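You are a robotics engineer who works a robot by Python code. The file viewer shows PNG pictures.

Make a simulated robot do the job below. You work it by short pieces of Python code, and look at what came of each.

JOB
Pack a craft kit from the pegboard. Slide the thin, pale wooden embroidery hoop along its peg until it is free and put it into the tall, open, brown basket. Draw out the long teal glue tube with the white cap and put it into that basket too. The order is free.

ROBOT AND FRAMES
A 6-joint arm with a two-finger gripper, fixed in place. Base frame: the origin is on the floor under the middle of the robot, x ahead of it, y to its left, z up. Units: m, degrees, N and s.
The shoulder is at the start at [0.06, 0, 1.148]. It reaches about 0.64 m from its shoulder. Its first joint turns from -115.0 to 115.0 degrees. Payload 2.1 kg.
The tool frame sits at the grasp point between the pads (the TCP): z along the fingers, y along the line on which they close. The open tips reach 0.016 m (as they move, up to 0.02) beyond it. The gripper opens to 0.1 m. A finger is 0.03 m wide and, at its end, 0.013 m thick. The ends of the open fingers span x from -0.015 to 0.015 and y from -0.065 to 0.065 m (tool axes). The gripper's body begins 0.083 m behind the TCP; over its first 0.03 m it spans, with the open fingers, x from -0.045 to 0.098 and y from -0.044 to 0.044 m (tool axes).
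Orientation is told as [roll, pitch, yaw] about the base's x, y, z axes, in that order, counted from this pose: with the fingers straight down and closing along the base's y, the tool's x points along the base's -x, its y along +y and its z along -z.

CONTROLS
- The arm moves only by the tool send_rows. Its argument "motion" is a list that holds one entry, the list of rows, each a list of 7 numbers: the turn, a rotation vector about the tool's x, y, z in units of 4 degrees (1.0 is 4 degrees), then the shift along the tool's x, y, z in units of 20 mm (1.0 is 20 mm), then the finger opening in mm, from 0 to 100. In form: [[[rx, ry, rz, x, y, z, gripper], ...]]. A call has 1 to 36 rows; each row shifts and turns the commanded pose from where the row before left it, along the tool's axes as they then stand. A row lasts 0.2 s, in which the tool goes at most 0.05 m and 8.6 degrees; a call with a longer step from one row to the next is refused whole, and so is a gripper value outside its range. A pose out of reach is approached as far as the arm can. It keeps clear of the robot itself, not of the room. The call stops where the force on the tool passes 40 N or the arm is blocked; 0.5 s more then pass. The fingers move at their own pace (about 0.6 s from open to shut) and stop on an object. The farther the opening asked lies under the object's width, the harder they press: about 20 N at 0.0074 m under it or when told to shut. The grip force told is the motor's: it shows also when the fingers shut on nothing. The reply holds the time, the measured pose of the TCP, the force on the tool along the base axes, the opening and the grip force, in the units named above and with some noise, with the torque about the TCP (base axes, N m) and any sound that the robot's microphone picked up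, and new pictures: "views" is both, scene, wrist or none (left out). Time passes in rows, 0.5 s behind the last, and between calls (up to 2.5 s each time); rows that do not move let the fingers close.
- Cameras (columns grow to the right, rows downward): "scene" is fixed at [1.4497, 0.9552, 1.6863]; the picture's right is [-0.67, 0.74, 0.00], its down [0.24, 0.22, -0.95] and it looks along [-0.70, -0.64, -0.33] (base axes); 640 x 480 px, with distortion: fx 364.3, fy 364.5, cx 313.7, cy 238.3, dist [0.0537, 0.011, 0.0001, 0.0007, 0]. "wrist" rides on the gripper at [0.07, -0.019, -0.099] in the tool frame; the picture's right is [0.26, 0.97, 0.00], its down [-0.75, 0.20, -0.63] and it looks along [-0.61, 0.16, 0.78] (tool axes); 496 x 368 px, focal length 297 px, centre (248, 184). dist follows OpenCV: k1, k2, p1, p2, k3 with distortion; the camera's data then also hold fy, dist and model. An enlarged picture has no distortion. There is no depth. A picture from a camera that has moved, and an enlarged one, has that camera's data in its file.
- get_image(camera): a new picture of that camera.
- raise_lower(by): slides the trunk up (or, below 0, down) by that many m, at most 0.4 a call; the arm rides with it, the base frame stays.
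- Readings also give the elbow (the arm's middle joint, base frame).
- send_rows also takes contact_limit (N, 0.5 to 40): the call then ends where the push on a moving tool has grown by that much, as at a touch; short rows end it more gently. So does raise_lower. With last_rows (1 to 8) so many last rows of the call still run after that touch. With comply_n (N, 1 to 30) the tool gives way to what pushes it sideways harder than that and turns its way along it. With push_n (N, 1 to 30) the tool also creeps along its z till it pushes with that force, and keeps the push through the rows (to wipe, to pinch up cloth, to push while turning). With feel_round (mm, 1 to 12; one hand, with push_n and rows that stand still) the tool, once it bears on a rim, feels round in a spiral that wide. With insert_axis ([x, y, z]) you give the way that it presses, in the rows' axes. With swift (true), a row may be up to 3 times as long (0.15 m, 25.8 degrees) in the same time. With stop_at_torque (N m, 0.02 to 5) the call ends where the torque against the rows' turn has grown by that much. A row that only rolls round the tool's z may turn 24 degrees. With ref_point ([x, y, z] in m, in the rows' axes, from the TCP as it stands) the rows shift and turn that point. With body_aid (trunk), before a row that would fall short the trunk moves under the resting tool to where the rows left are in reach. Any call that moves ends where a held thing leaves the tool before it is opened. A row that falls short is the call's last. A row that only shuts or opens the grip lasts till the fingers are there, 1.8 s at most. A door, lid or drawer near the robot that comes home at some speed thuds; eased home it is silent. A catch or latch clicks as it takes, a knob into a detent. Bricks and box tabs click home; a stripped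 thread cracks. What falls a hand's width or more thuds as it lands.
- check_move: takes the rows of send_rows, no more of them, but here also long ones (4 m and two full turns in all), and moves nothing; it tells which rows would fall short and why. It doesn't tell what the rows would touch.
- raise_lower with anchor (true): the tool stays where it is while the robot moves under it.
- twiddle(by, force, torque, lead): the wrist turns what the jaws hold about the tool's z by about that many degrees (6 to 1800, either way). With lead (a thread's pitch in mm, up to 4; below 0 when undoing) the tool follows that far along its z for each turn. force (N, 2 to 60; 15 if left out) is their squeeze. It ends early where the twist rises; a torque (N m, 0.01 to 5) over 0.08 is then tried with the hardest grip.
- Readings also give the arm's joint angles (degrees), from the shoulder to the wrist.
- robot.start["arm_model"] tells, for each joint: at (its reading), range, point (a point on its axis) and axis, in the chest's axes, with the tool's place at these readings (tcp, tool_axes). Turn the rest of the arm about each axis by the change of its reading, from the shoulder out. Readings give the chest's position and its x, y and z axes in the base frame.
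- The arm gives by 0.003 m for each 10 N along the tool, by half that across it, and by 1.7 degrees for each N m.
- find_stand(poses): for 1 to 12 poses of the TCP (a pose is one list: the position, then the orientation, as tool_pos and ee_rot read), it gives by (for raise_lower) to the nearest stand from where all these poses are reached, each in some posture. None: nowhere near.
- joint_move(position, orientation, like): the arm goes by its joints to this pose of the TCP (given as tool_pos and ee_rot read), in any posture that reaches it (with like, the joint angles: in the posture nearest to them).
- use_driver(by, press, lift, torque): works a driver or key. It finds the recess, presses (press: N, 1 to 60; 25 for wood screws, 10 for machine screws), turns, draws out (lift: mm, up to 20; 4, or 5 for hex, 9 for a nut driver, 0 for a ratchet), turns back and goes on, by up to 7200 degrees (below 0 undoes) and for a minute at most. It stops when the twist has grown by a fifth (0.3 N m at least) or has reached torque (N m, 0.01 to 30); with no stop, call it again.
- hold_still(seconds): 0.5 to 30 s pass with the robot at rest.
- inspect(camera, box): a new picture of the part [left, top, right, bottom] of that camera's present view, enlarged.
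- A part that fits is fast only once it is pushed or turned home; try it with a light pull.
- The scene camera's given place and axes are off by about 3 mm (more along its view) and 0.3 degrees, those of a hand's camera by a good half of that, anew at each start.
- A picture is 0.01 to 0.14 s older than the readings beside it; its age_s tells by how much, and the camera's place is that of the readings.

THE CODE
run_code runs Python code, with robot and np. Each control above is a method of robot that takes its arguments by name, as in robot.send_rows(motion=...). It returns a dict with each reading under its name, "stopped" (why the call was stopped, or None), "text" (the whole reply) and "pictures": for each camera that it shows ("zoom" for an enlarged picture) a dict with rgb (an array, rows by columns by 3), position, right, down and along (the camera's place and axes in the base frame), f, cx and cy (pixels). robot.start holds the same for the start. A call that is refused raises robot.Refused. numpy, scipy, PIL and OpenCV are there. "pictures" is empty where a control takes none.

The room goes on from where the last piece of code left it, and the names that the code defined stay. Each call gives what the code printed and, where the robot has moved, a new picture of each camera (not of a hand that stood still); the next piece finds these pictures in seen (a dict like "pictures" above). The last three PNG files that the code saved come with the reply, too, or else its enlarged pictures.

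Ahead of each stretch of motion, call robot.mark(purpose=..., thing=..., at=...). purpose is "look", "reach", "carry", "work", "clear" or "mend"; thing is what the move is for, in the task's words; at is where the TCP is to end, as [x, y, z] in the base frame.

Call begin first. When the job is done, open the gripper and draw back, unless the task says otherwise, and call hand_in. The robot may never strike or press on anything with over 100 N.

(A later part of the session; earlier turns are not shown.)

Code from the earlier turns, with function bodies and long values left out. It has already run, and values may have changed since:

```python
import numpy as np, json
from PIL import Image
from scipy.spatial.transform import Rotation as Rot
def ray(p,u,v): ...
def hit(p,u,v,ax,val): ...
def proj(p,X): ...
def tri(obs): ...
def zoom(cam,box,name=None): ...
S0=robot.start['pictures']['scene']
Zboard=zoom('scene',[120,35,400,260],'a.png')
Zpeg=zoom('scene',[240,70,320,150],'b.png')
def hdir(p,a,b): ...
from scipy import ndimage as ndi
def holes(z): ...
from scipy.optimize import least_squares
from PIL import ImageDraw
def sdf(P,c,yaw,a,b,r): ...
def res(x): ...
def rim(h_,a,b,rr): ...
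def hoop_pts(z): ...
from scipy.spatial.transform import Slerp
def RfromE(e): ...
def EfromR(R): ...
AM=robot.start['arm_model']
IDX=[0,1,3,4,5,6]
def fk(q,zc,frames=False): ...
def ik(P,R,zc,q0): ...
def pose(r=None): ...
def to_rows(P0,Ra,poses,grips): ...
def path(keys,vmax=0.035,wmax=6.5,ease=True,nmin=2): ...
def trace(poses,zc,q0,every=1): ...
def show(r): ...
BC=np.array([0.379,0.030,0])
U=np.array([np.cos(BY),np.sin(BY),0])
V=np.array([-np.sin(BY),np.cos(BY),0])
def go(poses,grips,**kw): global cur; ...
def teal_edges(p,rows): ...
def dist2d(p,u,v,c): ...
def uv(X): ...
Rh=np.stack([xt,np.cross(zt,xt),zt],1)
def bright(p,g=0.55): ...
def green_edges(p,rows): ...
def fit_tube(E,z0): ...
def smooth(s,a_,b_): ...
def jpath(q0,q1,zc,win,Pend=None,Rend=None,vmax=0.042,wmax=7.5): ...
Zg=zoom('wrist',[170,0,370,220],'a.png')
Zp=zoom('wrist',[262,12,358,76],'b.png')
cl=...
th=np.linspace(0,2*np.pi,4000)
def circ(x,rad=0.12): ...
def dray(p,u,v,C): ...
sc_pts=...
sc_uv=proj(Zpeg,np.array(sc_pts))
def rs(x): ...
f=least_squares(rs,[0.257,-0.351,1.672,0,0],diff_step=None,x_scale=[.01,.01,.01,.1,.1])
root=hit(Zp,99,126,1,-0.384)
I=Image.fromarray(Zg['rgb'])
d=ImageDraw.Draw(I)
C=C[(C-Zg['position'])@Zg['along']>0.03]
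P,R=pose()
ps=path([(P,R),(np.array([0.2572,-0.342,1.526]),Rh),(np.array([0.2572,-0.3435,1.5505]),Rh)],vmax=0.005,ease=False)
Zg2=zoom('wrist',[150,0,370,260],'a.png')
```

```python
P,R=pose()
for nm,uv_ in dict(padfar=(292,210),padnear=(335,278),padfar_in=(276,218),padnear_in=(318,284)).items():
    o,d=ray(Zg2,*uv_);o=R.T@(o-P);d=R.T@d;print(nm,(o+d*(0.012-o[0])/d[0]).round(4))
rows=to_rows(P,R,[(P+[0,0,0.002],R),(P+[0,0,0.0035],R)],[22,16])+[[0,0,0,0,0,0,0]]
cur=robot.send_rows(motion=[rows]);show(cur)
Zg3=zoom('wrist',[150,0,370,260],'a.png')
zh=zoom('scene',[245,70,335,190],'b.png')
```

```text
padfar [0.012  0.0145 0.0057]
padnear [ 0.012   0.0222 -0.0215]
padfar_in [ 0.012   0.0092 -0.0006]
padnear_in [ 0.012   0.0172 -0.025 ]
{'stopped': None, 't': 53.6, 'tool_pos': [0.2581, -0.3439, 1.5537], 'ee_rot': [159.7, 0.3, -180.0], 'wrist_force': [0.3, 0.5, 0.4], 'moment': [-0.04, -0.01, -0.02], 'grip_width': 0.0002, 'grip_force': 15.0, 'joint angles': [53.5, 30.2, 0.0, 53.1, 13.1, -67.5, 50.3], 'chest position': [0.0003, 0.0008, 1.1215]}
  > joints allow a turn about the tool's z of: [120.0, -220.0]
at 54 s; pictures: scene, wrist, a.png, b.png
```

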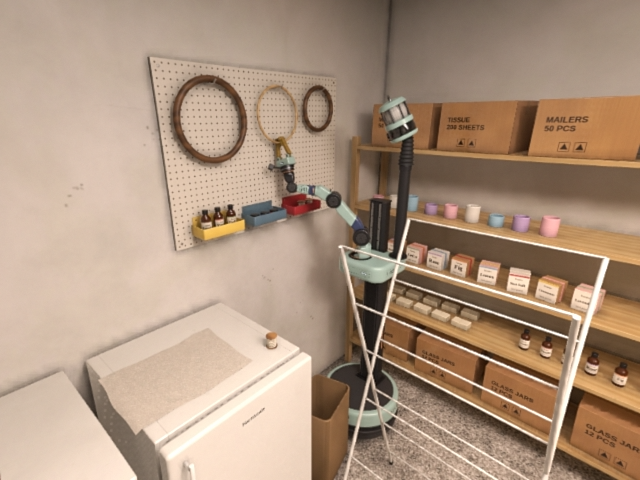

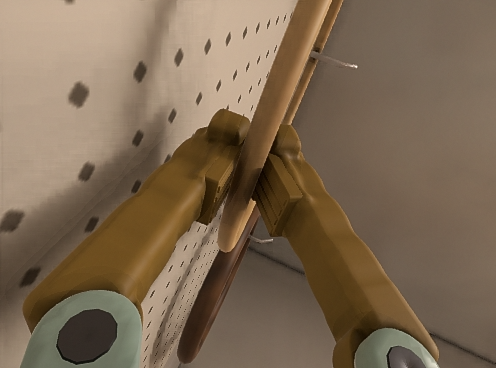

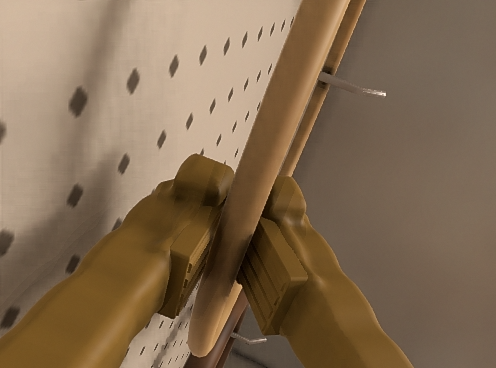

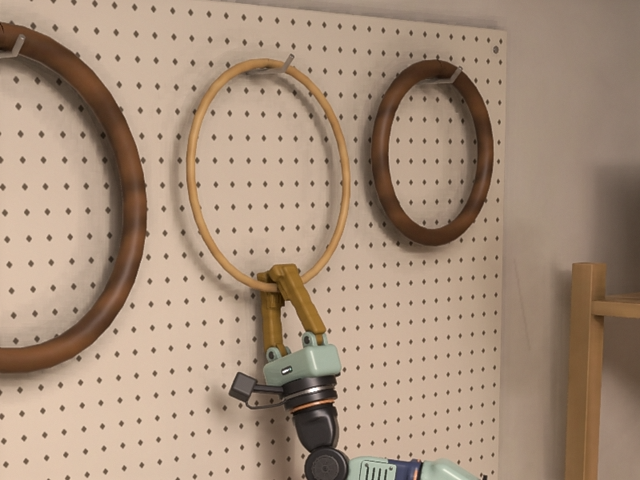

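```python
Zg4=zoom('wrist',[185,100,315,250],'a.png')
zh=zoom('scene',[268,132,298,162],'b.png')
cur=robot.hold_still(seconds=0.5);show(cur)
```

```text
{'stopped': None, 't': 54.1, 'tool_pos': [0.2581, -0.3439, 1.5537], 'ee_rot': [159.7, 0.3, -180.0], 'wrist_force': [0.4, 0.1, 0.2], 'moment': [-0.02, 0.0, 0.0], 'grip_width': 0.0002, 'grip_force': 15.7, 'joint angles': [53.5, 30.2, 0.0, 53.1, 13.0, -67.5, 50.3], 'chest position': [0.0004, 0.0008, 1.1215]}
  > mean force: [0.26, 0.21, 0.65]
at 54 s; pictures: scene, wrist, a.png, b.png
```

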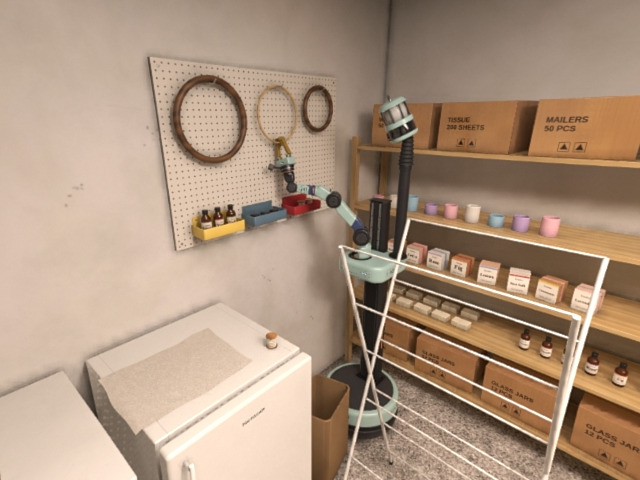

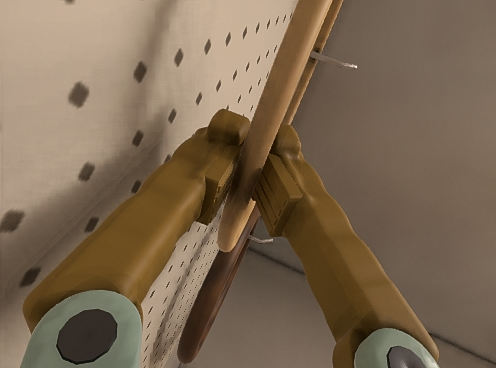

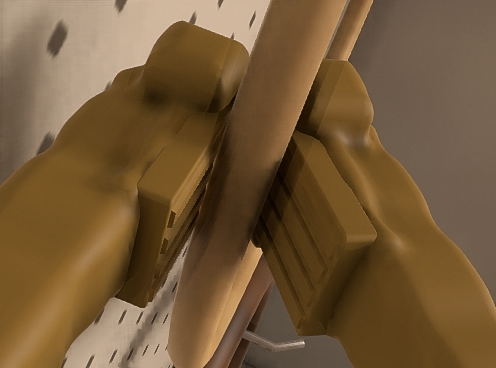

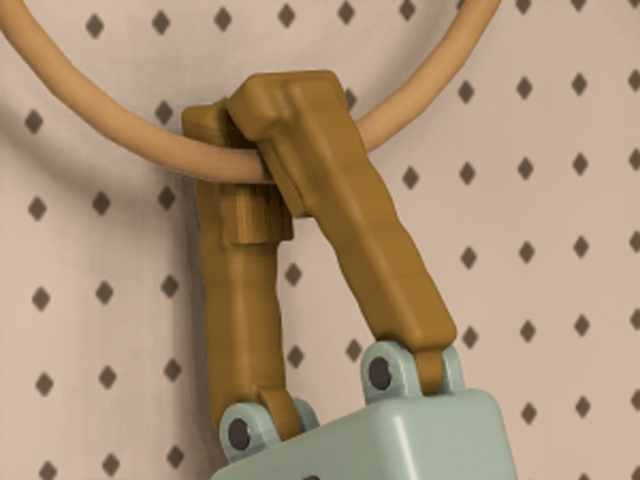

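```python
robot.mark(purpose='mend',thing='pale wooden embroidery hoop',at=[0.2578,-0.344,1.5453])
P,R=pose()
rows=[[0,0,0,0,0,0,15]]+to_rows(P,R,[(P+[-0.0002,0,-0.004],R),(P+[-0.0004,0,-0.0082],R),(P+[-0.0004,0,-0.0082],R)],15)+[[0,0,0,0,0,0,0]]
cur=robot.send_rows(motion=[rows]);show(cur)
Zg4=zoom('wrist',[185,100,315,250],'a.png')
zh=zoom('scene',[268,132,298,162],'b.png')
```

```text
{'stopped': None, 't': 56.4, 'tool_pos': [0.2549, -0.3399, 1.5493], 'ee_rot': [160.1, 0.3, -179.9], 'wrist_force': [0.9, -0.4, 8.8], 'moment': [0.03, 0.06, 0.04], 'grip_width': 0.0044, 'grip_force': 17.6, 'joint angles': [53.6, 29.3, 0.0, 56.4, 12.6, -69.9, 51.0], 'chest position': [-0.002, 0.0021, 1.1212]}
  > mean force: [-0.01, 0.09, 2.51]
  > joints allow a turn about the tool's z of: [120.0, -220.0]
at 56 s; pictures: scene, wrist, a.png, b.png
```

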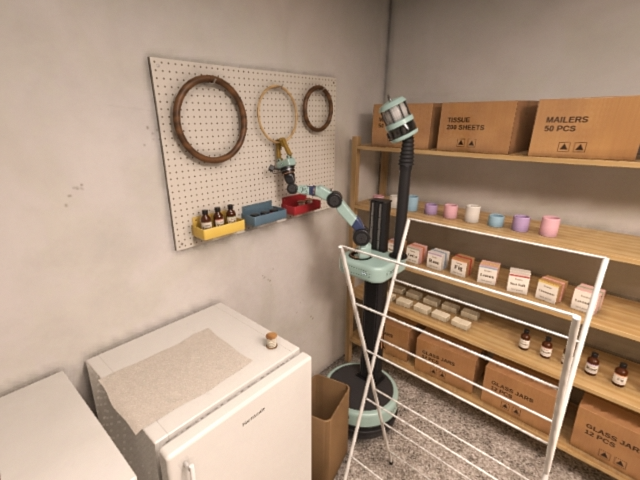

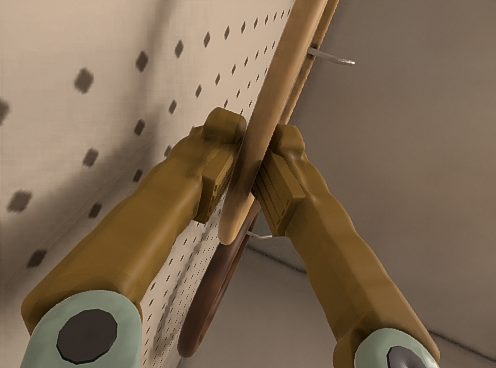

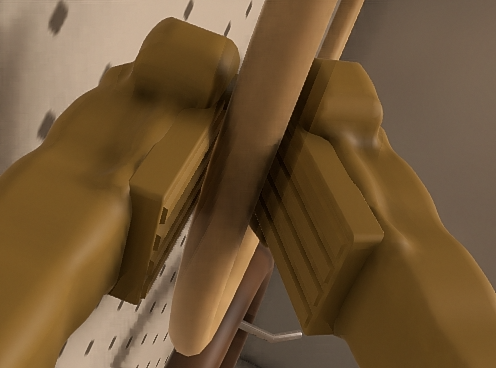

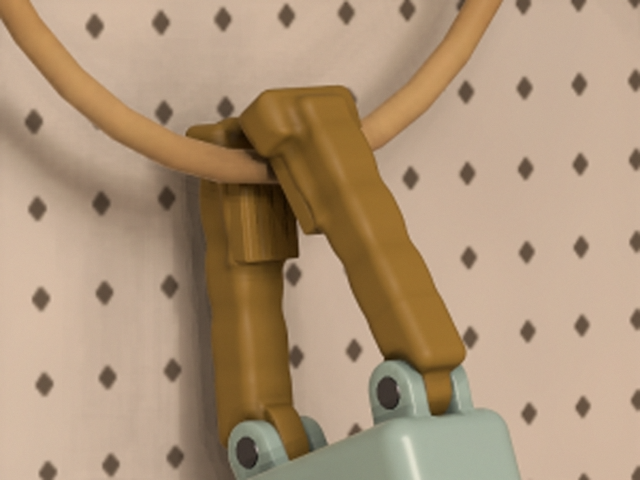

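```python
robot.mark(purpose='work',thing='pale wooden embroidery hoop',at=[0.2577,-0.268,1.572])
P,R=pose()
ps=[(P+np.array(d_),R) for d_ in [(0,0.001,0.0025),(0,0.003,0.005),(0,0.007,0.006),(0,0.012,0.0062),(0,0.016,0.0064)]]
go(ps,0)
Zg5=zoom('wrist',[190,0,390,260],'a.png')
zh=zoom('scene',[262,76,294,100],'b.png')
```

```text
{'stopped': None, 't': 57.7, 'tool_pos': [0.2555, -0.327, 1.5524], 'ee_rot': [159.7, 0.2, -179.8], 'wrist_force': [0.4, -0.3, 2.3], 'moment': [0.04, 0.04, -0.01], 'grip_width': 0.0033, 'grip_force': 17.3, 'joint angles': [51.8, 25.1, 0.0, 62.0, 13.2, -71.4, 49.5], 'chest position': [-0.0005, 0.0002, 1.1207]}
  > joints allow a turn about the tool's z of: [120.0, -220.0]
at 58 s; pictures: scene, wrist, a.png, b.png
```

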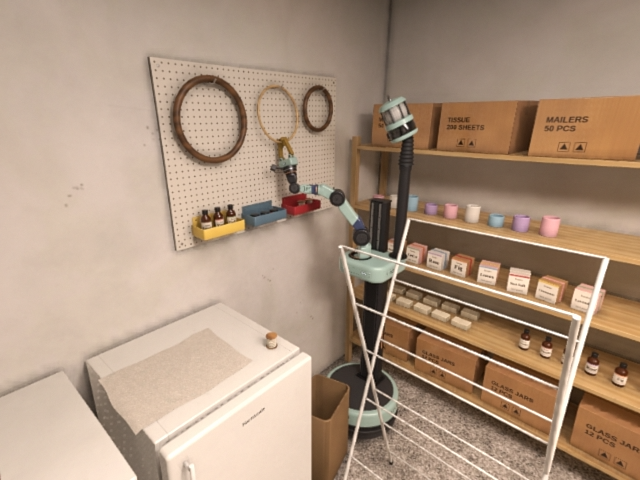

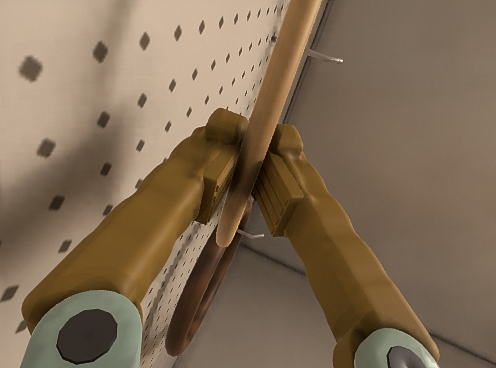

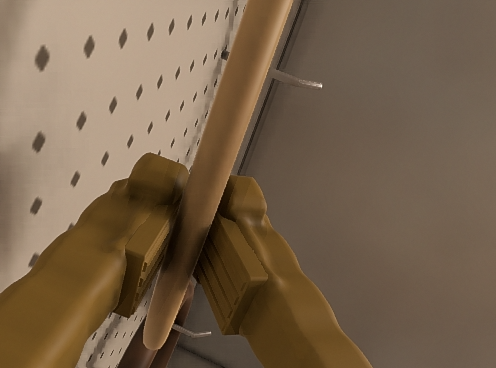

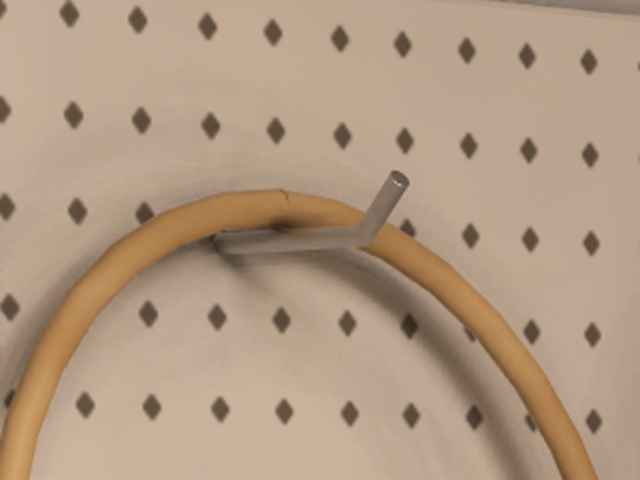

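```python
P,R=pose()
ps=[(P+np.array(d_),R) for d_ in [(0.0005,0.001,0.002),(0.001,0.003,0.004),(0.001,0.008,0.005),(0.001,0.013,0.0055),(0.001,0.016,0.0055)]]
go(ps,0)
Zg6=zoom('wrist',[190,0,390,260],'a.png')
zh=zoom('scene',[262,76,294,100],'b.png')
zh2=zoom('scene',[245,70,335,190],'c.png')
```

```text
{'stopped': None, 't': 59.0, 'tool_pos': [0.2567, -0.3111, 1.5595], 'ee_rot': [159.7, 0.2, -180.0], 'wrist_force': [0.6, -1.4, 3.5], 'moment': [0.06, 0.08, -0.02], 'grip_width': 0.003, 'grip_force': 16.5, 'joint angles': [49.9, 21.3, 0.0, 66.1, 13.6, -72.2, 47.6], 'chest position': [-0.0006, -0.0002, 1.1207]}
  > joints allow a turn about the tool's z of: [120.0, -220.0]
at 59 s; pictures: scene, wrist, a.png, b.png, c.png
```

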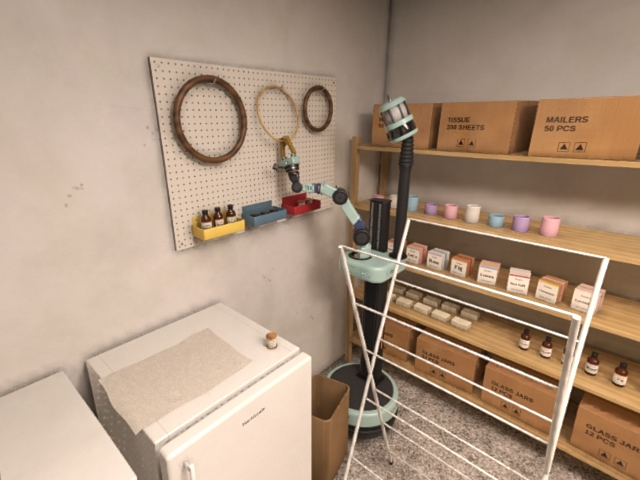

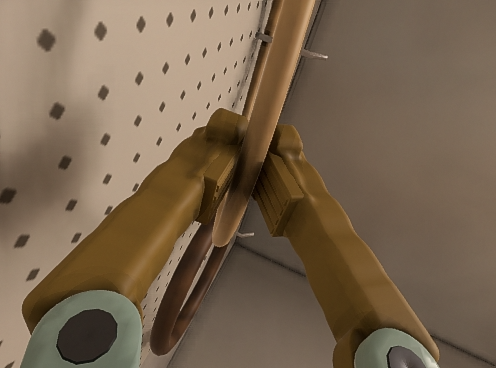

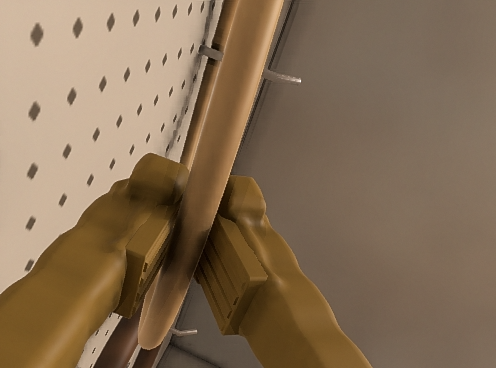

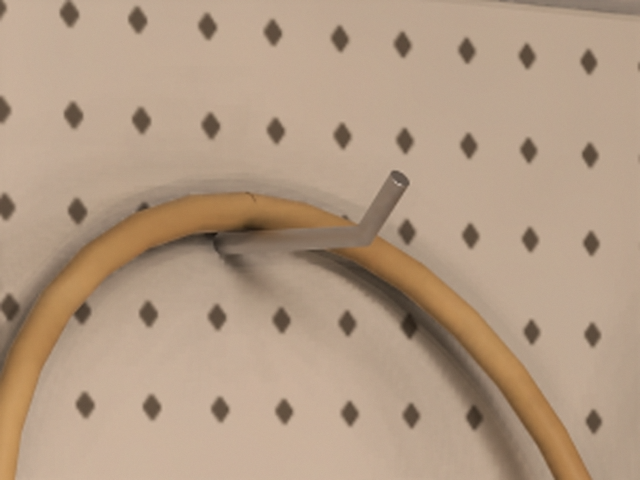

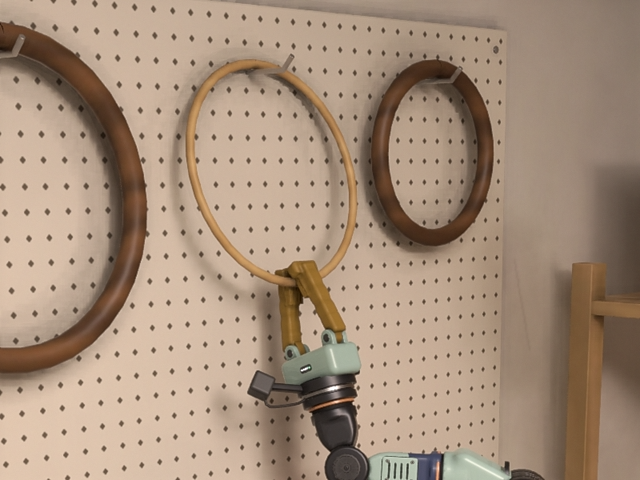

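```python
def Rtilt(deg):
    A=np.radians(deg);z_=np.array([0,-np.sin(A),np.cos(A)]);x_=np.array([1.,0,0]);return np.stack([x_,np.cross(z_,x_),z_],1)
P,R=pose()
ps=path([(P,R),(P+[0,0.014,0.002],Rtilt(12))],vmax=0.004,wmax=2,ease=False)
trace(ps[-1:],1.121,cur['joint angles'])
go(ps,0)
Zg7=zoom('wrist',[190,0,390,260],'a.png')
zh=zoom('scene',[262,76,294,100],'b.png')
zh2=zoom('scene',[245,70,335,190],'c.png')
```

```text
0 [ 0.257 -0.297  1.562] [ 52.  25.  62.   8. -78.  51.] 
{'stopped': None, 't': 60.3, 'tool_pos': [0.2565, -0.2999, 1.5609], 'ee_rot': [168.1, 0.0, -180.0], 'wrist_force': [-0.1, -4.5, 11.8], 'moment': [0.04, 0.03, 0.05], 'grip_width': 0.0023, 'grip_force': 16.5, 'joint angles': [51.9, 25.5, 0.0, 60.9, 7.4, -77.1, 50.9], 'chest position': [-0.0005, -0.0007, 1.1204]}
  > joints allow a turn about the tool's z of: [120.0, -220.0]
at 60 s; pictures: scene, wrist, a.png, b.png, c.png
```

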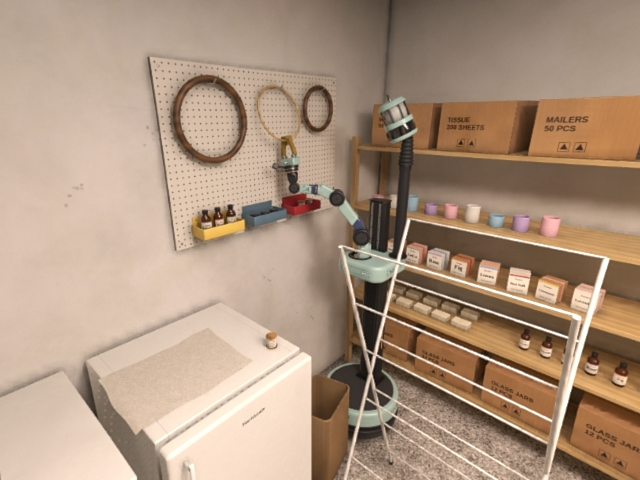

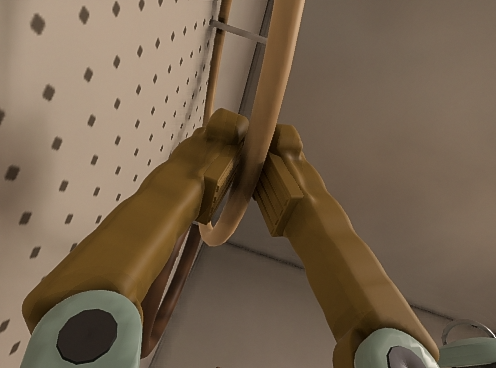

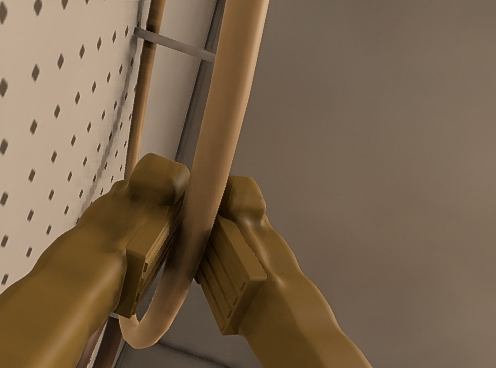

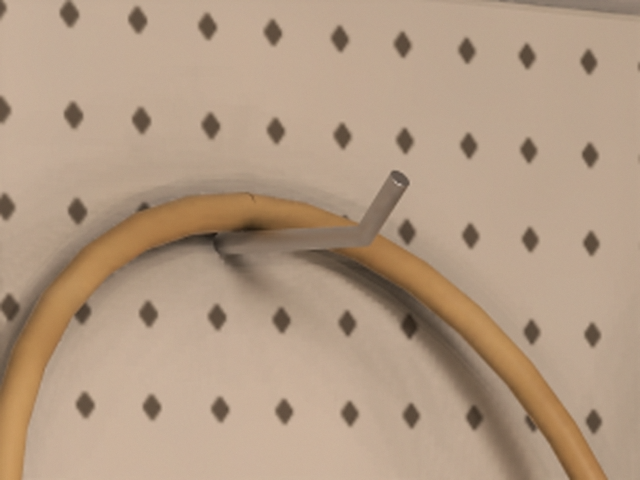

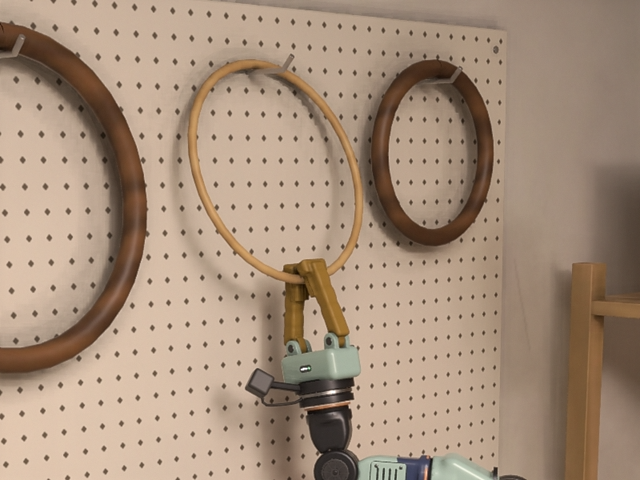

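```python
def meanwrench(n=8):
    F=[];M=[]
    for i in range(n):
        r_=robot.get_image(camera='wrist')
        if 'moment' not in r_: r_=robot.hold_still(seconds=0.5)
        F.append(r_['wrist_force']);M.append(r_['moment'])
    return np.mean(F,0).round(2),np.mean(M,0).round(3),np.std(M,0).round(3)
robot.mark(purpose='work',thing='pale wooden embroidery hoop',at=[0.2577,-0.25,1.585])
P,R=pose()
ps=[(P+np.array(d_),R) for d_ in [(0,-0.001,0.0025),(0,-0.002,0.005),(0,-0.0025,0.0075)]]
go(ps,0)
Zg8=zoom('wrist',[190,0,390,260],'a.png')
zh=zoom('scene',[262,76,294,100],'b.png')
zh2=zoom('scene',[268,128,302,158],'c.png')
print(robot.get_image(camera='wrist').keys())
```

```text
{'stopped': None, 't': 61.1, 'tool_pos': [0.258, -0.3012, 1.5665], 'ee_rot': [168.2, -0.1, -180.0], 'wrist_force': [0.6, 0.8, -0.1], 'moment': [0.02, -0.04, -0.01], 'grip_width': 0.0023, 'grip_force': 16.8, 'joint angles': [52.2, 26.7, 0.0, 57.8, 7.3, -75.3, 50.9], 'chest position': [-0.0004, -0.0002, 1.1217]}
  > joints allow a turn about the tool's z of: [120.0, -220.0]
dict_keys(['stopped', 'text', 'taken', 'pictures'])
at 61 s; pictures: scene, wrist, a.png, b.png, c.png
```

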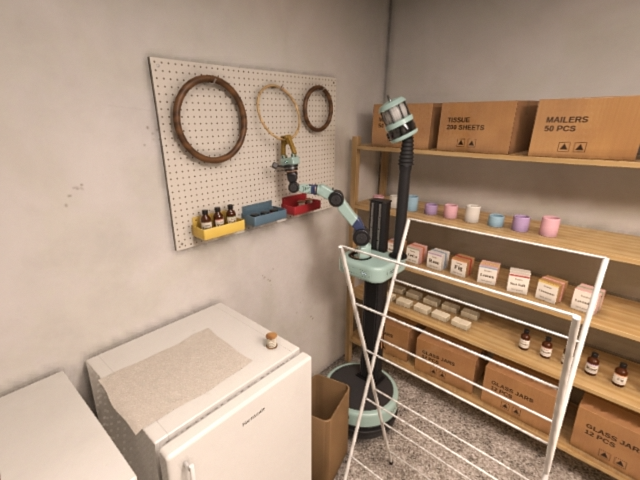

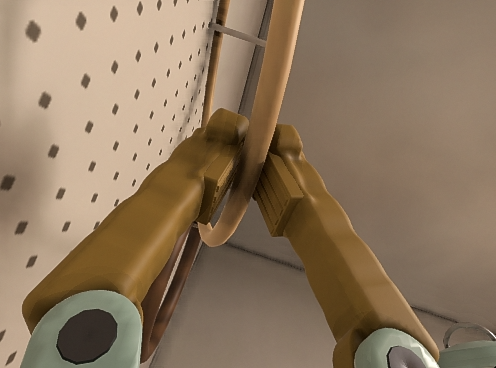

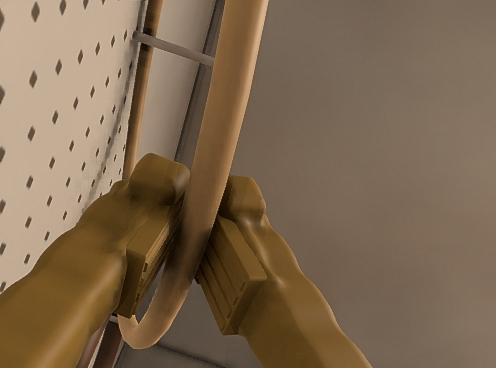

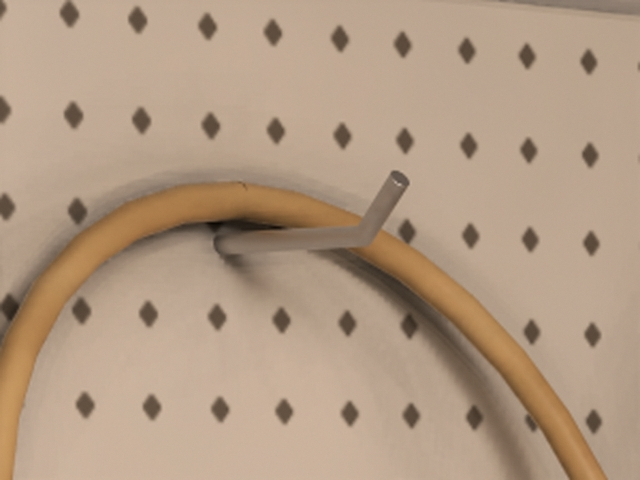

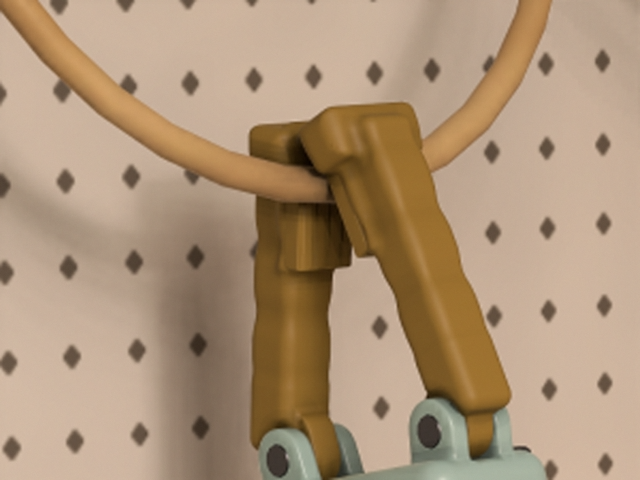

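```python
P,R=pose()
ps=[(P+np.array([0,d_,0.0008]),R) for d_ in (0.003,0.009,0.016,0.023,0.029,0.032)]
go(ps,0,contact_limit=4)
Zg9=zoom('wrist',[190,0,390,260],'a.png')
zh=zoom('scene',[262,76,294,100],'b.png')
```

```text
{'stopped': None, 't': 62.9, 'tool_pos': [0.2579, -0.2681, 1.5671], 'ee_rot': [168.2, -0.2, -180.0], 'wrist_force': [0.0, -0.2, -0.9], 'moment': [0.0, 0.0, -0.01], 'grip_width': 0.0023, 'grip_force': 16.3, 'joint angles': [48.5, 18.1, 0.0, 71.2, 7.8, -80.3, 47.8], 'chest position': [-0.0003, 0.0001, 1.1218]}
  > joints allow a turn about the tool's z of: [120.0, -220.0]
at 63 s; pictures: scene, wrist, a.png, b.png
```

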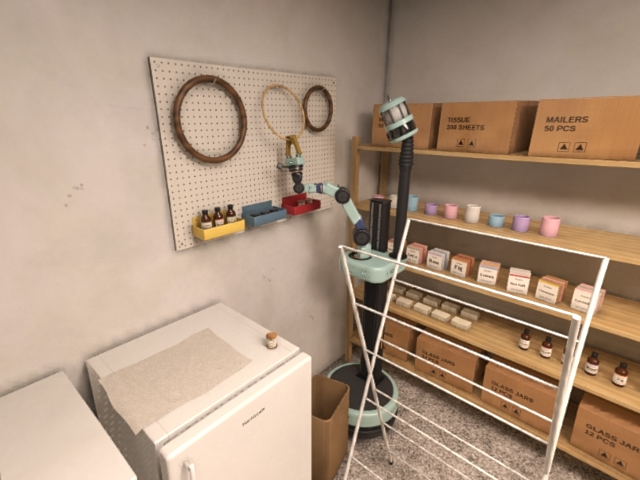

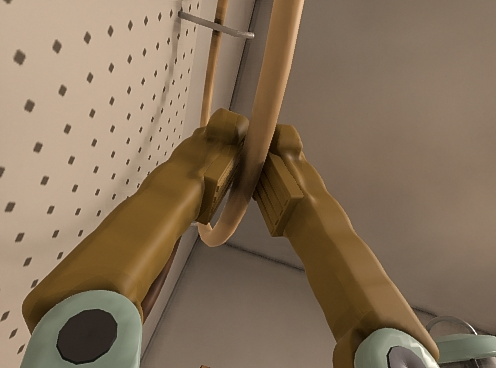

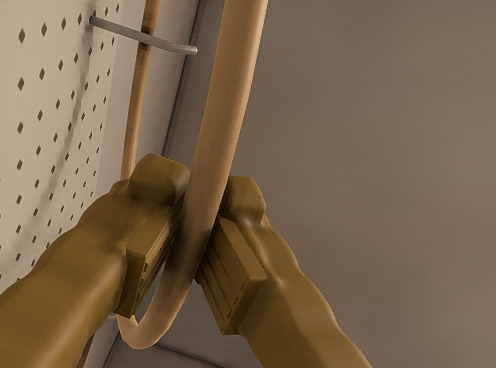

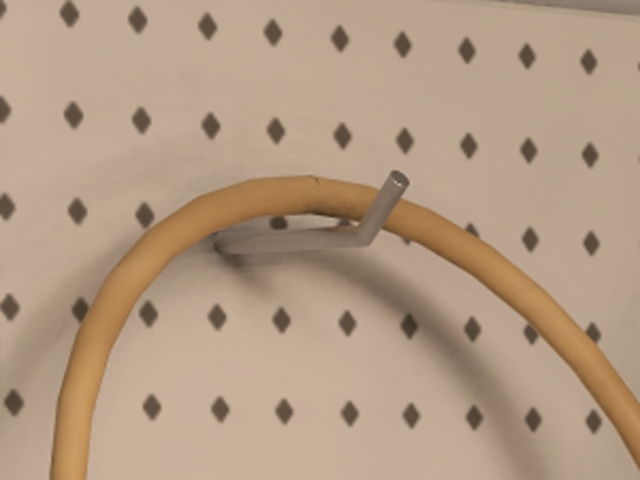

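```python
P,R=pose()
keys=[(P,R),(P+[0,0.010,0.0015],R),(P+[0,0.027,0.013],R),(P+[0,0.040,0.0155],R),(P+[0,0.066,0.0155],R)]
ps=path(keys,vmax=0.007,ease=False)
go(ps,0,contact_limit=4)
Zg10=zoom('wrist',[150,0,350,260],'a.png')
Zh=zoom('scene',[255,70,345,170],'b.png')
```

```text
{'stopped': None, 't': 66.2, 'tool_pos': [0.258, -0.202, 1.5828], 'ee_rot': [168.1, -0.1, 179.9], 'wrist_force': [0.2, -0.3, -0.2], 'moment': [0.04, 0.03, 0.0], 'grip_width': 0.0023, 'grip_force': 16.0, 'joint angles': [38.4, 5.6, 0.0, 83.6, 9.2, -81.8, 37.7], 'chest position': [-0.0002, 0.0001, 1.1218]}
  > joints allow a turn about the tool's z of: [130.0, -210.0]
at 66 s; pictures: scene, wrist, a.png, b.png
```

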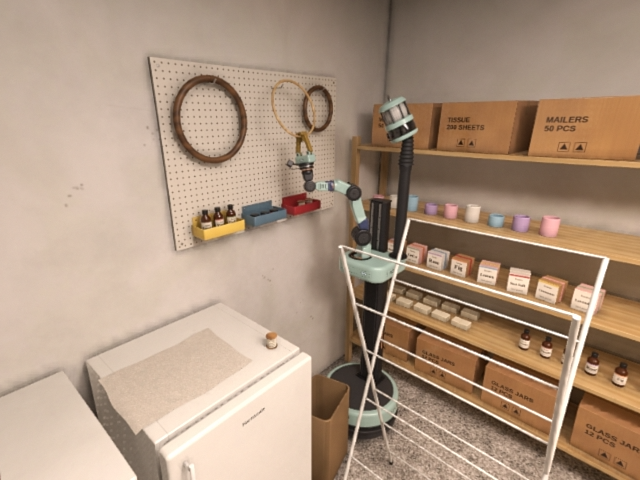

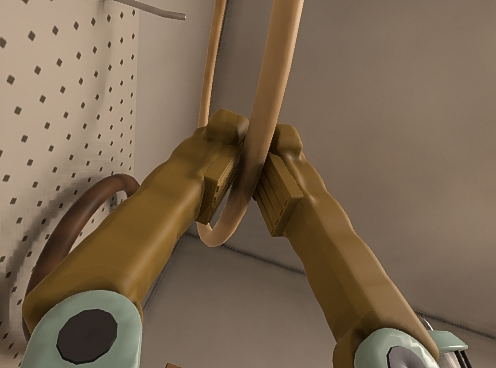

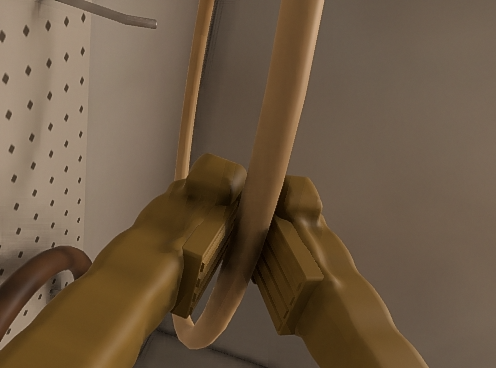

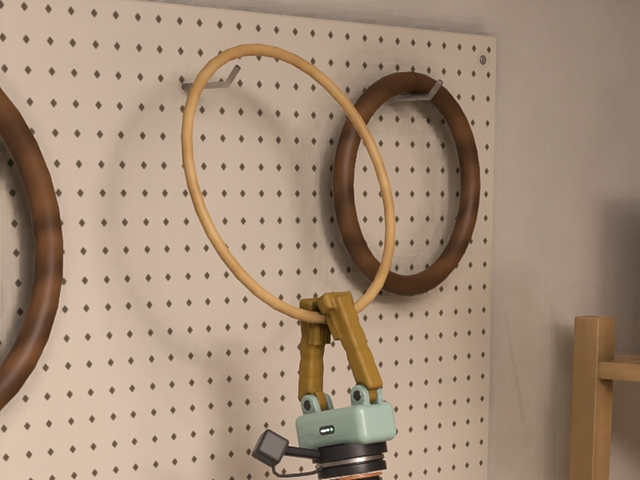

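```python
P,R=pose()
th=np.linspace(0,2*np.pi,2500)
def hoop_tool(x,n=None,rad=0.12):
    # x: grip point y,z ; roll about tool x ; pitch about tool y ; yaw about tool z
    t_=th if n is None else np.linspace(0,2*np.pi,n,endpoint=False)
    Rm=Rot.from_euler('zxy',[x[4],x[2],x[3]]).as_matrix()
    C=np.stack([rad*np.sin(t_),0*t_,rad*(1-np.cos(t_))],1)@Rm.T+[0,x[0],x[1]]
    return C,Rm
wpts=[(302,5),(290,60),(277,115),(265,170),(253,225),(235,280),(215,320),(197,340),(181,328),(182,172),(188,115),(196,60),(205,5)]
spts=[(255,50),(215,63),(195,95),(188,150),(195,200),(220,250),(260,293),(290,311),(368,298),(386,260),(390,220),(380,170),(355,118),(325,81),(290,58)]
def rs(x):
    C=hoop_tool(x)[0]@R.T+P
    return [dray(Zg10,u,v,C) for u,v in wpts]+[0.4*dray(Zh,u,v,C+x[5:8]) for u,v in spts]+list(0.1*x[5:8])
f=least_squares(rs,[0,0.002,0.1,0,0,0,0,0],x_scale=[.01,.01,.1,.1,.1,.01,.01,.01]);print(f.x[:2].round(4),np.degrees(f.x[2:5]).round(1),f.x[5:].round(4),np.round(f.fun*1000,1))
HX=f.x[:5].copy();HT,HRm=hoop_tool(HX,72);print('centre in tool',HT.mean(0).round(4))
# hand model (tool frame)
c15,s15=np.cos(np.radians(-15)),np.sin(np.radians(-15))
cam=[[c15*r_-s15*w_,s15*r_+c15*w_,z_] for r_ in (0.065,0.099) for w_ in (-0.016,0.016) for z_ in (-0.09,-0.13)]
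body=[[x_,y_,z_] for x_ in (-0.03,0.03) for y_ in (-0.047,0.047) for z_ in (-0.07,-0.115)]+[[-0.05,y_,z_] for y_ in (-0.018,0.018) for z_ in (-0.083,-0.135)]+[[x_,y_,-0.16] for x_ in (-0.035,0.035) for y_ in (-0.035,0.035)]
tips=[[x_,y_,0.02] for x_ in (-0.015,0.015) for y_ in (-0.038,0.038)]
HAND=np.array(cam+body+tips)
def wallclear(X):
    q=np.stack([(X-BC)@U,(X-BC)@V],1);return -sdf(q,[-0.001,0],0,0.122,0.0925,0.025)
TUBE=BC+0.080*U+0.035*V
def place(x):
    Rp=RfromE([x[2],x[3],x[4]]);Ht=HT@Rp.T;c=Ht.mean(0)
    Pp=BC+x[0]*U+x[1]*V-c;Pp[2]=0.0095+0.005-Ht[:,2].min();return Pp,Rp
def clear(x):
    Pp,Rp=place(x);Ht=HT@Rp.T+Pp;Hd=HAND@Rp.T+Pp
    nrm=Rp@HRm[:,1]
    return wallclear(Ht).min()-0.005,wallclear(Hd).min(),np.linalg.norm((Ht-TUBE)[:,:2],axis=1).min()-0.025,np.linalg.norm((Hd[-4:]-TUBE)[:,:2],axis=1).min()-0.02,np.degrees(np.arcsin(nrm[2]))
from scipy.optimize import minimize
for tau in (0,2,4):
    s_=minimize(lambda y:-min(clear(y*[.01,.01,1,1,1])[:4])*1000+abs(clear(y*[.01,.01,1,1,1])[4]-tau)*3,[0,0,6,2,-19],method='Nelder-Mead',options=dict(maxiter=3000,initial_simplex=np.array([0,0,6,2,-19.])+np.vstack([np.zeros(5),np.diag([.5,.5,3,3,3])])))
    x=s_.x*[.01,.01,1,1,1];print(tau,x.round(4),np.round(clear(x),4),place(x)[0].round(4))
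```

```text
[ 0.0004 -0.0054] [ 7.6  0.6 -0.3] [-0.0017 -0.0001  0.0056] [ 0.3  0.2  0.5  0.3  0.5  0.7  0.1  0.3  0.5  0.5  0.   0.1  0.3  0.1
  0.2  0.4  0.5  0.5  0.3  0.1  0.2  0.   0.3  0.   0.1  0.1  0.3  0.1
 -0.2 -0.   0.6]
centre in tool [ 0.0011 -0.0154  0.1136]
0 [-6.00000e-04  1.10000e-03  7.52410e+00  3.44700e+00 -2.06255e+01] [0.0178 0.0178 0.0487 0.0214 0.    ] [0.3858 0.0284 0.2488]
2 [ 1.40000e-03  1.20000e-03  9.54080e+00  1.17800e+00 -2.14143e+01] [0.0167 0.0167 0.0443 0.0245 2.    ] [0.382  0.0268 0.2489]
4 [ 5.90000e-03  2.60000e-03  1.15466e+01  3.16700e-01 -2.23961e+01] [0.0133 0.0133 0.0371 0.0234 4.    ] [0.3828 0.0262 0.2486]
at 66 s; pictures: none, as the robot has not moved
```

```python
AXn=[np.array(a_)/max(np.linalg.norm(a_),1e-9) for a_ in AM['axis']];PTn=np.array(AM['point']);TA=Rot.from_matrix(np.array(AM['tool_axes']).T).as_matrix()
def fkb(Q,zc):
    n=len(Q);R=np.tile(np.eye(3),(n,1,1));t=np.zeros((n,3))
    for i in IDX:
        Ri=Rot.from_rotvec(np.outer(np.radians(Q[:,i]-AM['at'][i]),AXn[i])).as_matrix()
        t=t+np.einsum('nij,nj->ni',R,PTn[i]-Ri@PTn[i]);R=R@Ri
    return R@np.array(AM['tcp'])+t+[0,0.001,zc],R@TA
HX[1]=0.0;HX[2]=np.radians(7.0);HT,HRm=hoop_tool(HX,72)
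xf=np.array([0.0,0.001,8.5,2.0,-21.0]);Pp,Rp=place(xf);print(Pp,np.round(clear(xf),4))
zc=cur['chest position'][2];Pend=Pp.copy();Pend[2]=zc-0.09
qe,e=ik(Pend,Rp,zc,[-3,25,0,90,0,60,20]);q0=np.array(cur['joint angles']);print(qe.round(1),e)
N=31;ss=np.linspace(0,1,N)
def build(y):
    Q=np.zeros((N,7));Q[0]=q0;Q[-1]=qe;Q[1:-1][:,IDX]=y.reshape(N-2,6);return Q
def cost(y):
    Q=build(y);Pq,Rq=fkb(Q,zc);nrm=Rq@HRm[:,1];tilt=np.degrees(np.arcsin(nrm[:,2]))
    Hw=np.einsum('nij,kj->nki',Rq,HT[::3])+Pq[:,None]
    fr=np.maximum(0,np.minimum(Hw[...,0]-0.56,1.0-Hw[...,2])).max(1)
    return np.r_[(np.diff(Q,2,axis=0)[:,IDX]*2.5).ravel(),(np.diff(Q,axis=0)[:,IDX]*0.5).ravel(),tilt*0.5*np.clip(ss*8-0.5,0,1),fr*400,np.maximum(0,-0.275+0.15*np.minimum(ss,0.5)-Hw[...,1].min(1))*400,np.maximum(0,Hw[...,1].max(1)-0.17)*400]
y0=(q0+(qe-q0)*ss[1:-1,None])[:,IDX].ravel()
so=least_squares(cost,y0,max_nfev=40);Qo=build(so.x)
from scipy.interpolate import CubicSpline
sf=np.linspace(0,1,500);Qf=CubicSpline(ss,Qo)(sf);Pq,Rq=fkb(Qf,zc)
P,R=pose();Pq=Pq+np.outer(1-sf,P-Pq[0]);dR=Rot.from_matrix(R@Rq[0].T).as_rotvec();RR=Rot.from_rotvec(np.outer(1-sf,dR))*Rot.from_matrix(Rq)
c=np.maximum(np.linalg.norm(np.diff(Pq,axis=0),axis=1)/0.04,np.degrees((RR[:-1].inv()*RR[1:]).magnitude())/6.5);C=np.r_[0,np.cumsum(c)]
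n=min(36,int(np.ceil(C[-1]+3)));w=np.ones(n);w[0]=w[-1]=0.2;w[1]=w[-2]=0.5;w[2]=w[-3]=0.8
ts=np.clip(np.interp(np.cumsum(w)/w.sum()*C[-1],C,sf),0,1);sl=Slerp(sf,RR)
ps=[(np.array([np.interp(t_,sf,Pq[:,k]) for k in range(3)]),sl(t_).as_matrix()) for t_ in ts]
for t_,(p,Rr) in zip(ts,ps):
    Hw=HT@Rr.T+p;q=CubicSpline(ss,Qo)(t_)
    print(p.round(3),q[IDX].round(0),'tilt %.1f'%np.degrees(np.arcsin((Rr@HRm[:,1])[2])),'y %.2f..%.2f xmax %.2f zmin %.2f'%(Hw[:,1].min(),Hw[:,1].max(),Hw[:,0].max(),Hw[:,2].min()))
print(len(ps),robot.check_move(motion=[to_rows(P,R,ps,0)])['text'])
```

```text
[0.38245233 0.02574405 0.25412617] [0.0175 0.0162 0.0458 0.0251 1.5167]
[ 1.5 25.8  0.  88.7  9.6 64.9 15.6] 2.0832886526989114e-09
[ 0.262 -0.2    1.584] [ 38.   5.  84.   8. -81.  37.] tilt 18.6 y -0.28..-0.20 xmax 0.39 zmin 1.58
[ 0.272 -0.195  1.586] [ 38.   5.  83.   6. -79.  35.] tilt 17.8 y -0.27..-0.19 xmax 0.40 zmin 1.59
[ 0.287 -0.187  1.589] [ 37.   4.  83.   3. -75.  33.] tilt 16.1 y -0.26..-0.19 xmax 0.42 zmin 1.59
[ 0.305 -0.178  1.59 ] [ 37.   4.  83.  -1. -71.  30.] tilt 13.7 y -0.24..-0.17 xmax 0.45 zmin 1.59
[ 0.323 -0.169  1.589] [ 36.   3.  83.  -5. -66.  27.] tilt 10.9 y -0.24..-0.16 xmax 0.48 zmin 1.58
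[ 0.342 -0.162  1.586] [ 35.   2.  83.  -8. -61.  24.] tilt 8.0 y -0.23..-0.15 xmax 0.50 zmin 1.57
[ 0.361 -0.157  1.579] [ 34.   1.  83. -11. -56.  21.] tilt 5.3 y -0.23..-0.14 xmax 0.53 zmin 1.56
[ 0.38  -0.154  1.568] [ 32.   1.  83. -14. -50.  19.] tilt 3.0 y -0.23..-0.14 xmax 0.56 zmin 1.55
[ 0.4   -0.15   1.554] [ 30.   0.  83. -15. -44.  17.] tilt 1.3 y -0.23..-0.14 xmax 0.58 zmin 1.52
[ 0.419 -0.146  1.538] [ 28.  -0.  84. -16. -37.  16.] tilt 0.3 y -0.23..-0.13 xmax 0.61 zmin 1.50
[ 0.437 -0.14   1.52 ] [ 25.  -1.  84. -17. -30.  16.] tilt -0.2 y -0.23..-0.13 xmax 0.64 zmin 1.47
[ 0.452 -0.133  1.5  ] [ 22.  -1.  85. -17. -24.  15.] tilt -0.3 y -0.22..-0.13 xmax 0.66 zmin 1.44
[ 0.464 -0.126  1.478] [ 20.  -2.  85. -17. -17.  15.] tilt -0.3 y -0.21..-0.12 xmax 0.68 zmin 1.40
[ 0.474 -0.119  1.455] [ 18.  -2.  86. -16. -11.  15.] tilt -0.2 y -0.21..-0.12 xmax 0.69 zmin 1.37
[ 0.481 -0.114  1.431] [ 16.  -2.  86. -16.  -5.  15.] tilt -0.1 y -0.20..-0.11 xmax 0.70 zmin 1.33
[ 0.485 -0.111  1.405] [ 15.  -2.  87. -15.   1.  15.] tilt -0.0 y -0.20..-0.11 xmax 0.71 zmin 1.29
[ 0.487 -0.109  1.38 ] [ 13.  -2.  87. -14.   7.  15.] tilt -0.0 y -0.20..-0.11 xmax 0.71 zmin 1.25
[ 0.486 -0.107  1.353] [ 13.  -2.  88. -14.  13.  15.] tilt -0.0 y -0.20..-0.11 xmax 0.71 zmin 1.22
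[ 0.483 -0.106  1.327] [ 12.  -1.  88. -13.  18.  15.] tilt 0.0 y -0.20..-0.10 xmax 0.70 zmin 1.18
[ 0.479 -0.105  1.301] [ 12.  -1.  88. -12.  24.  16.] tilt 0.0 y -0.20..-0.10 xmax 0.69 zmin 1.14
[ 0.472 -0.105  1.276] [ 12.  -0.  89. -11.  29.  16.] tilt 0.0 y -0.20..-0.10 xmax 0.68 zmin 1.10
[ 0.465 -0.104  1.251] [12.  1. 89. -9. 34. 16.] tilt -0.0 y -0.20..-0.09 xmax 0.66 zmin 1.06
[ 0.457 -0.102  1.225] [12.  2. 89. -8. 38. 16.] tilt -0.1 y -0.20..-0.09 xmax 0.64 zmin 1.03
[ 0.448 -0.098  1.2  ] [12.  4. 89. -7. 43. 17.] tilt -0.2 y -0.19..-0.08 xmax 0.63 zmin 0.99
[ 0.439 -0.091  1.176] [12.  5. 90. -5. 47. 17.] tilt -0.3 y -0.18..-0.07 xmax 0.61 zmin 0.96
[ 0.43  -0.082  1.151] [11.  8. 90. -3. 50. 17.] tilt -0.5 y -0.17..-0.05 xmax 0.59 zmin 0.93
[ 0.422 -0.069  1.127] [10. 10. 90. -2. 53. 17.] tilt -0.6 y -0.15..-0.04 xmax 0.57 zmin 0.90
[ 0.414 -0.052  1.103] [ 9. 13. 90.  1. 56. 17.] tilt -0.5 y -0.12..-0.02 xmax 0.55 zmin 0.87
[ 0.406 -0.032  1.081] [ 7. 17. 90.  3. 59. 17.] tilt -0.1 y -0.09..0.01 xmax 0.54 zmin 0.84
[ 0.398 -0.01   1.06 ] [ 5. 20. 90.  6. 61. 16.] tilt 0.4 y -0.06..0.03 xmax 0.52 zmin 0.82
[0.39  0.009 1.045] [ 3. 23. 89.  8. 63. 16.] tilt 1.0 y -0.03..0.06 xmax 0.51 zmin 0.80
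[0.385 0.021 1.035] [ 2. 25. 89.  9. 64. 16.] tilt 1.4 y -0.02..0.07 xmax 0.50 zmin 0.80
[0.382 0.026 1.032] [ 1. 26. 89. 10. 65. 16.] tilt 1.5 y -0.01..0.07 xmax 0.49 zmin 0.79
33 every row is in reach
at 66 s; pictures: scene, wrist
```

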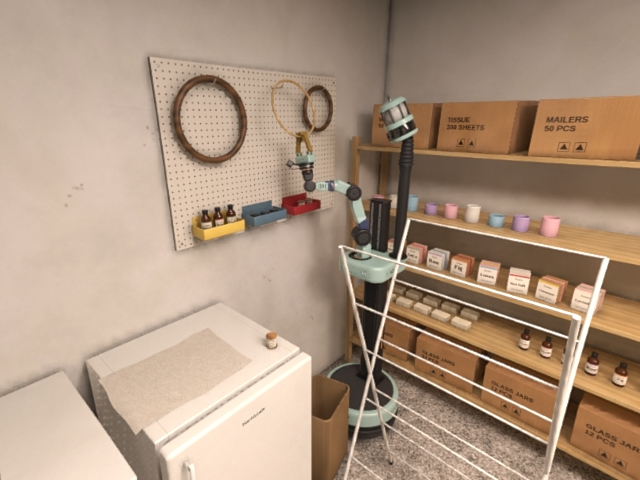

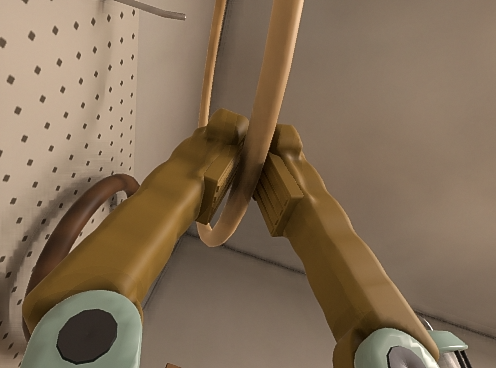

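```python
best=None
for n in (33,34,35,36):
    w=np.ones(n);w[0]=w[-1]=0.2;w[1]=w[-2]=0.5;w[2]=w[-3]=0.8
    ts=np.clip(np.interp(np.cumsum(w)/w.sum()*C[-1],C,sf),0,1);m_=np.abs(CubicSpline(ss,Qo)(ts)[:,5]).min()
    if best is None or m_>best[0]: best=(m_,ts)
ts=best[1];print(best[0],len(ts))
ps=[(np.array([np.interp(t_,sf,Pq[:,k]) for k in range(3)]),sl(t_).as_matrix()) for t_ in ts]
assert 'every row' in robot.check_move(motion=[to_rows(P,R,ps,0)])['text']
robot.mark(purpose='carry',thing='pale wooden embroidery hoop',at=[float(v) for v in Pp])
go(ps,0)
Zg11=zoom('wrist',[150,0,350,260],'a.png')
Zh=zoom('scene',[280,255,390,385],'b.png')
```

```text
1.6983583689313273 34
{'stopped': None, 't': 73.4, 'tool_pos': [0.3835, 0.0266, 1.0326], 'ee_rot': [8.4, 2.0, -21.2], 'wrist_force': [-1.1, -0.9, -0.6], 'moment': [-0.01, -0.03, 0.01], 'grip_width': 0.0, 'grip_force': 15.1, 'joint angles': [1.2, 25.8, 0.0, 88.0, 9.3, 65.4, 16.4], 'chest position': [-0.0002, 0.0002, 1.1218]}
  > joints allow a turn about the tool's z of: [150.0, -180.0]
  > heard: thud
at 73 s; pictures: scene, wrist, a.png, b.png
```

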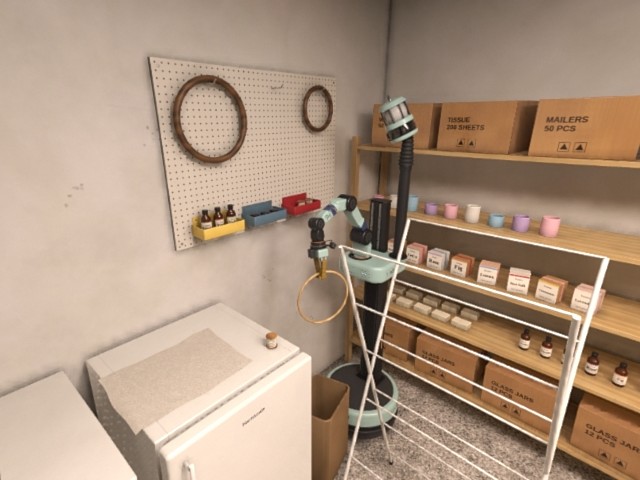

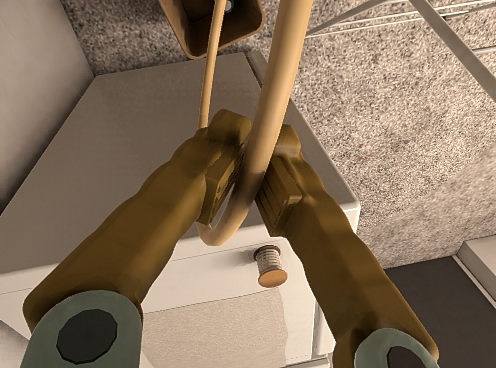

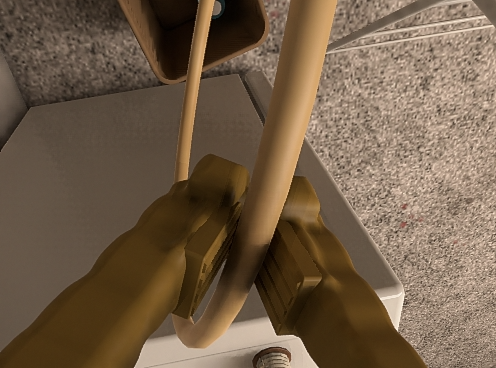

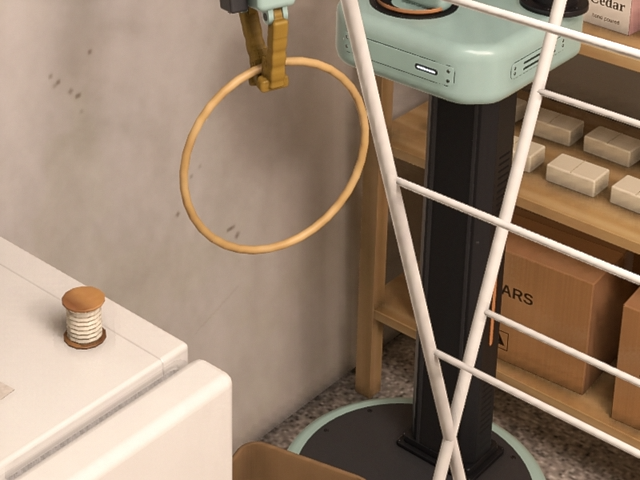

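```python
zb2=zoom('scene',[120,35,400,260],'a.png')
S1=robot.get_image(camera='scene')['pictures']['scene']
def nrm_(a_): a_=ndi.gaussian_filter(a_.astype(float),(0.8,0.8,0));return a_/a_.mean((0,1))*128
D1=np.abs(nrm_(S1['rgb'])-nrm_(S0['rgb'])).max(2);D2=np.abs(nrm_(zb2['rgb'])-nrm_(Zboard['rgb'])).max(2)
Image.fromarray(np.clip(np.hstack([D1,D2])*4,0,255).astype(np.uint8)).save('b.png')
zc2=zoom('scene',[300,240,340,290],'c.png')
```

```text
at 73 s; pictures: a.png, b.png, c.png
```

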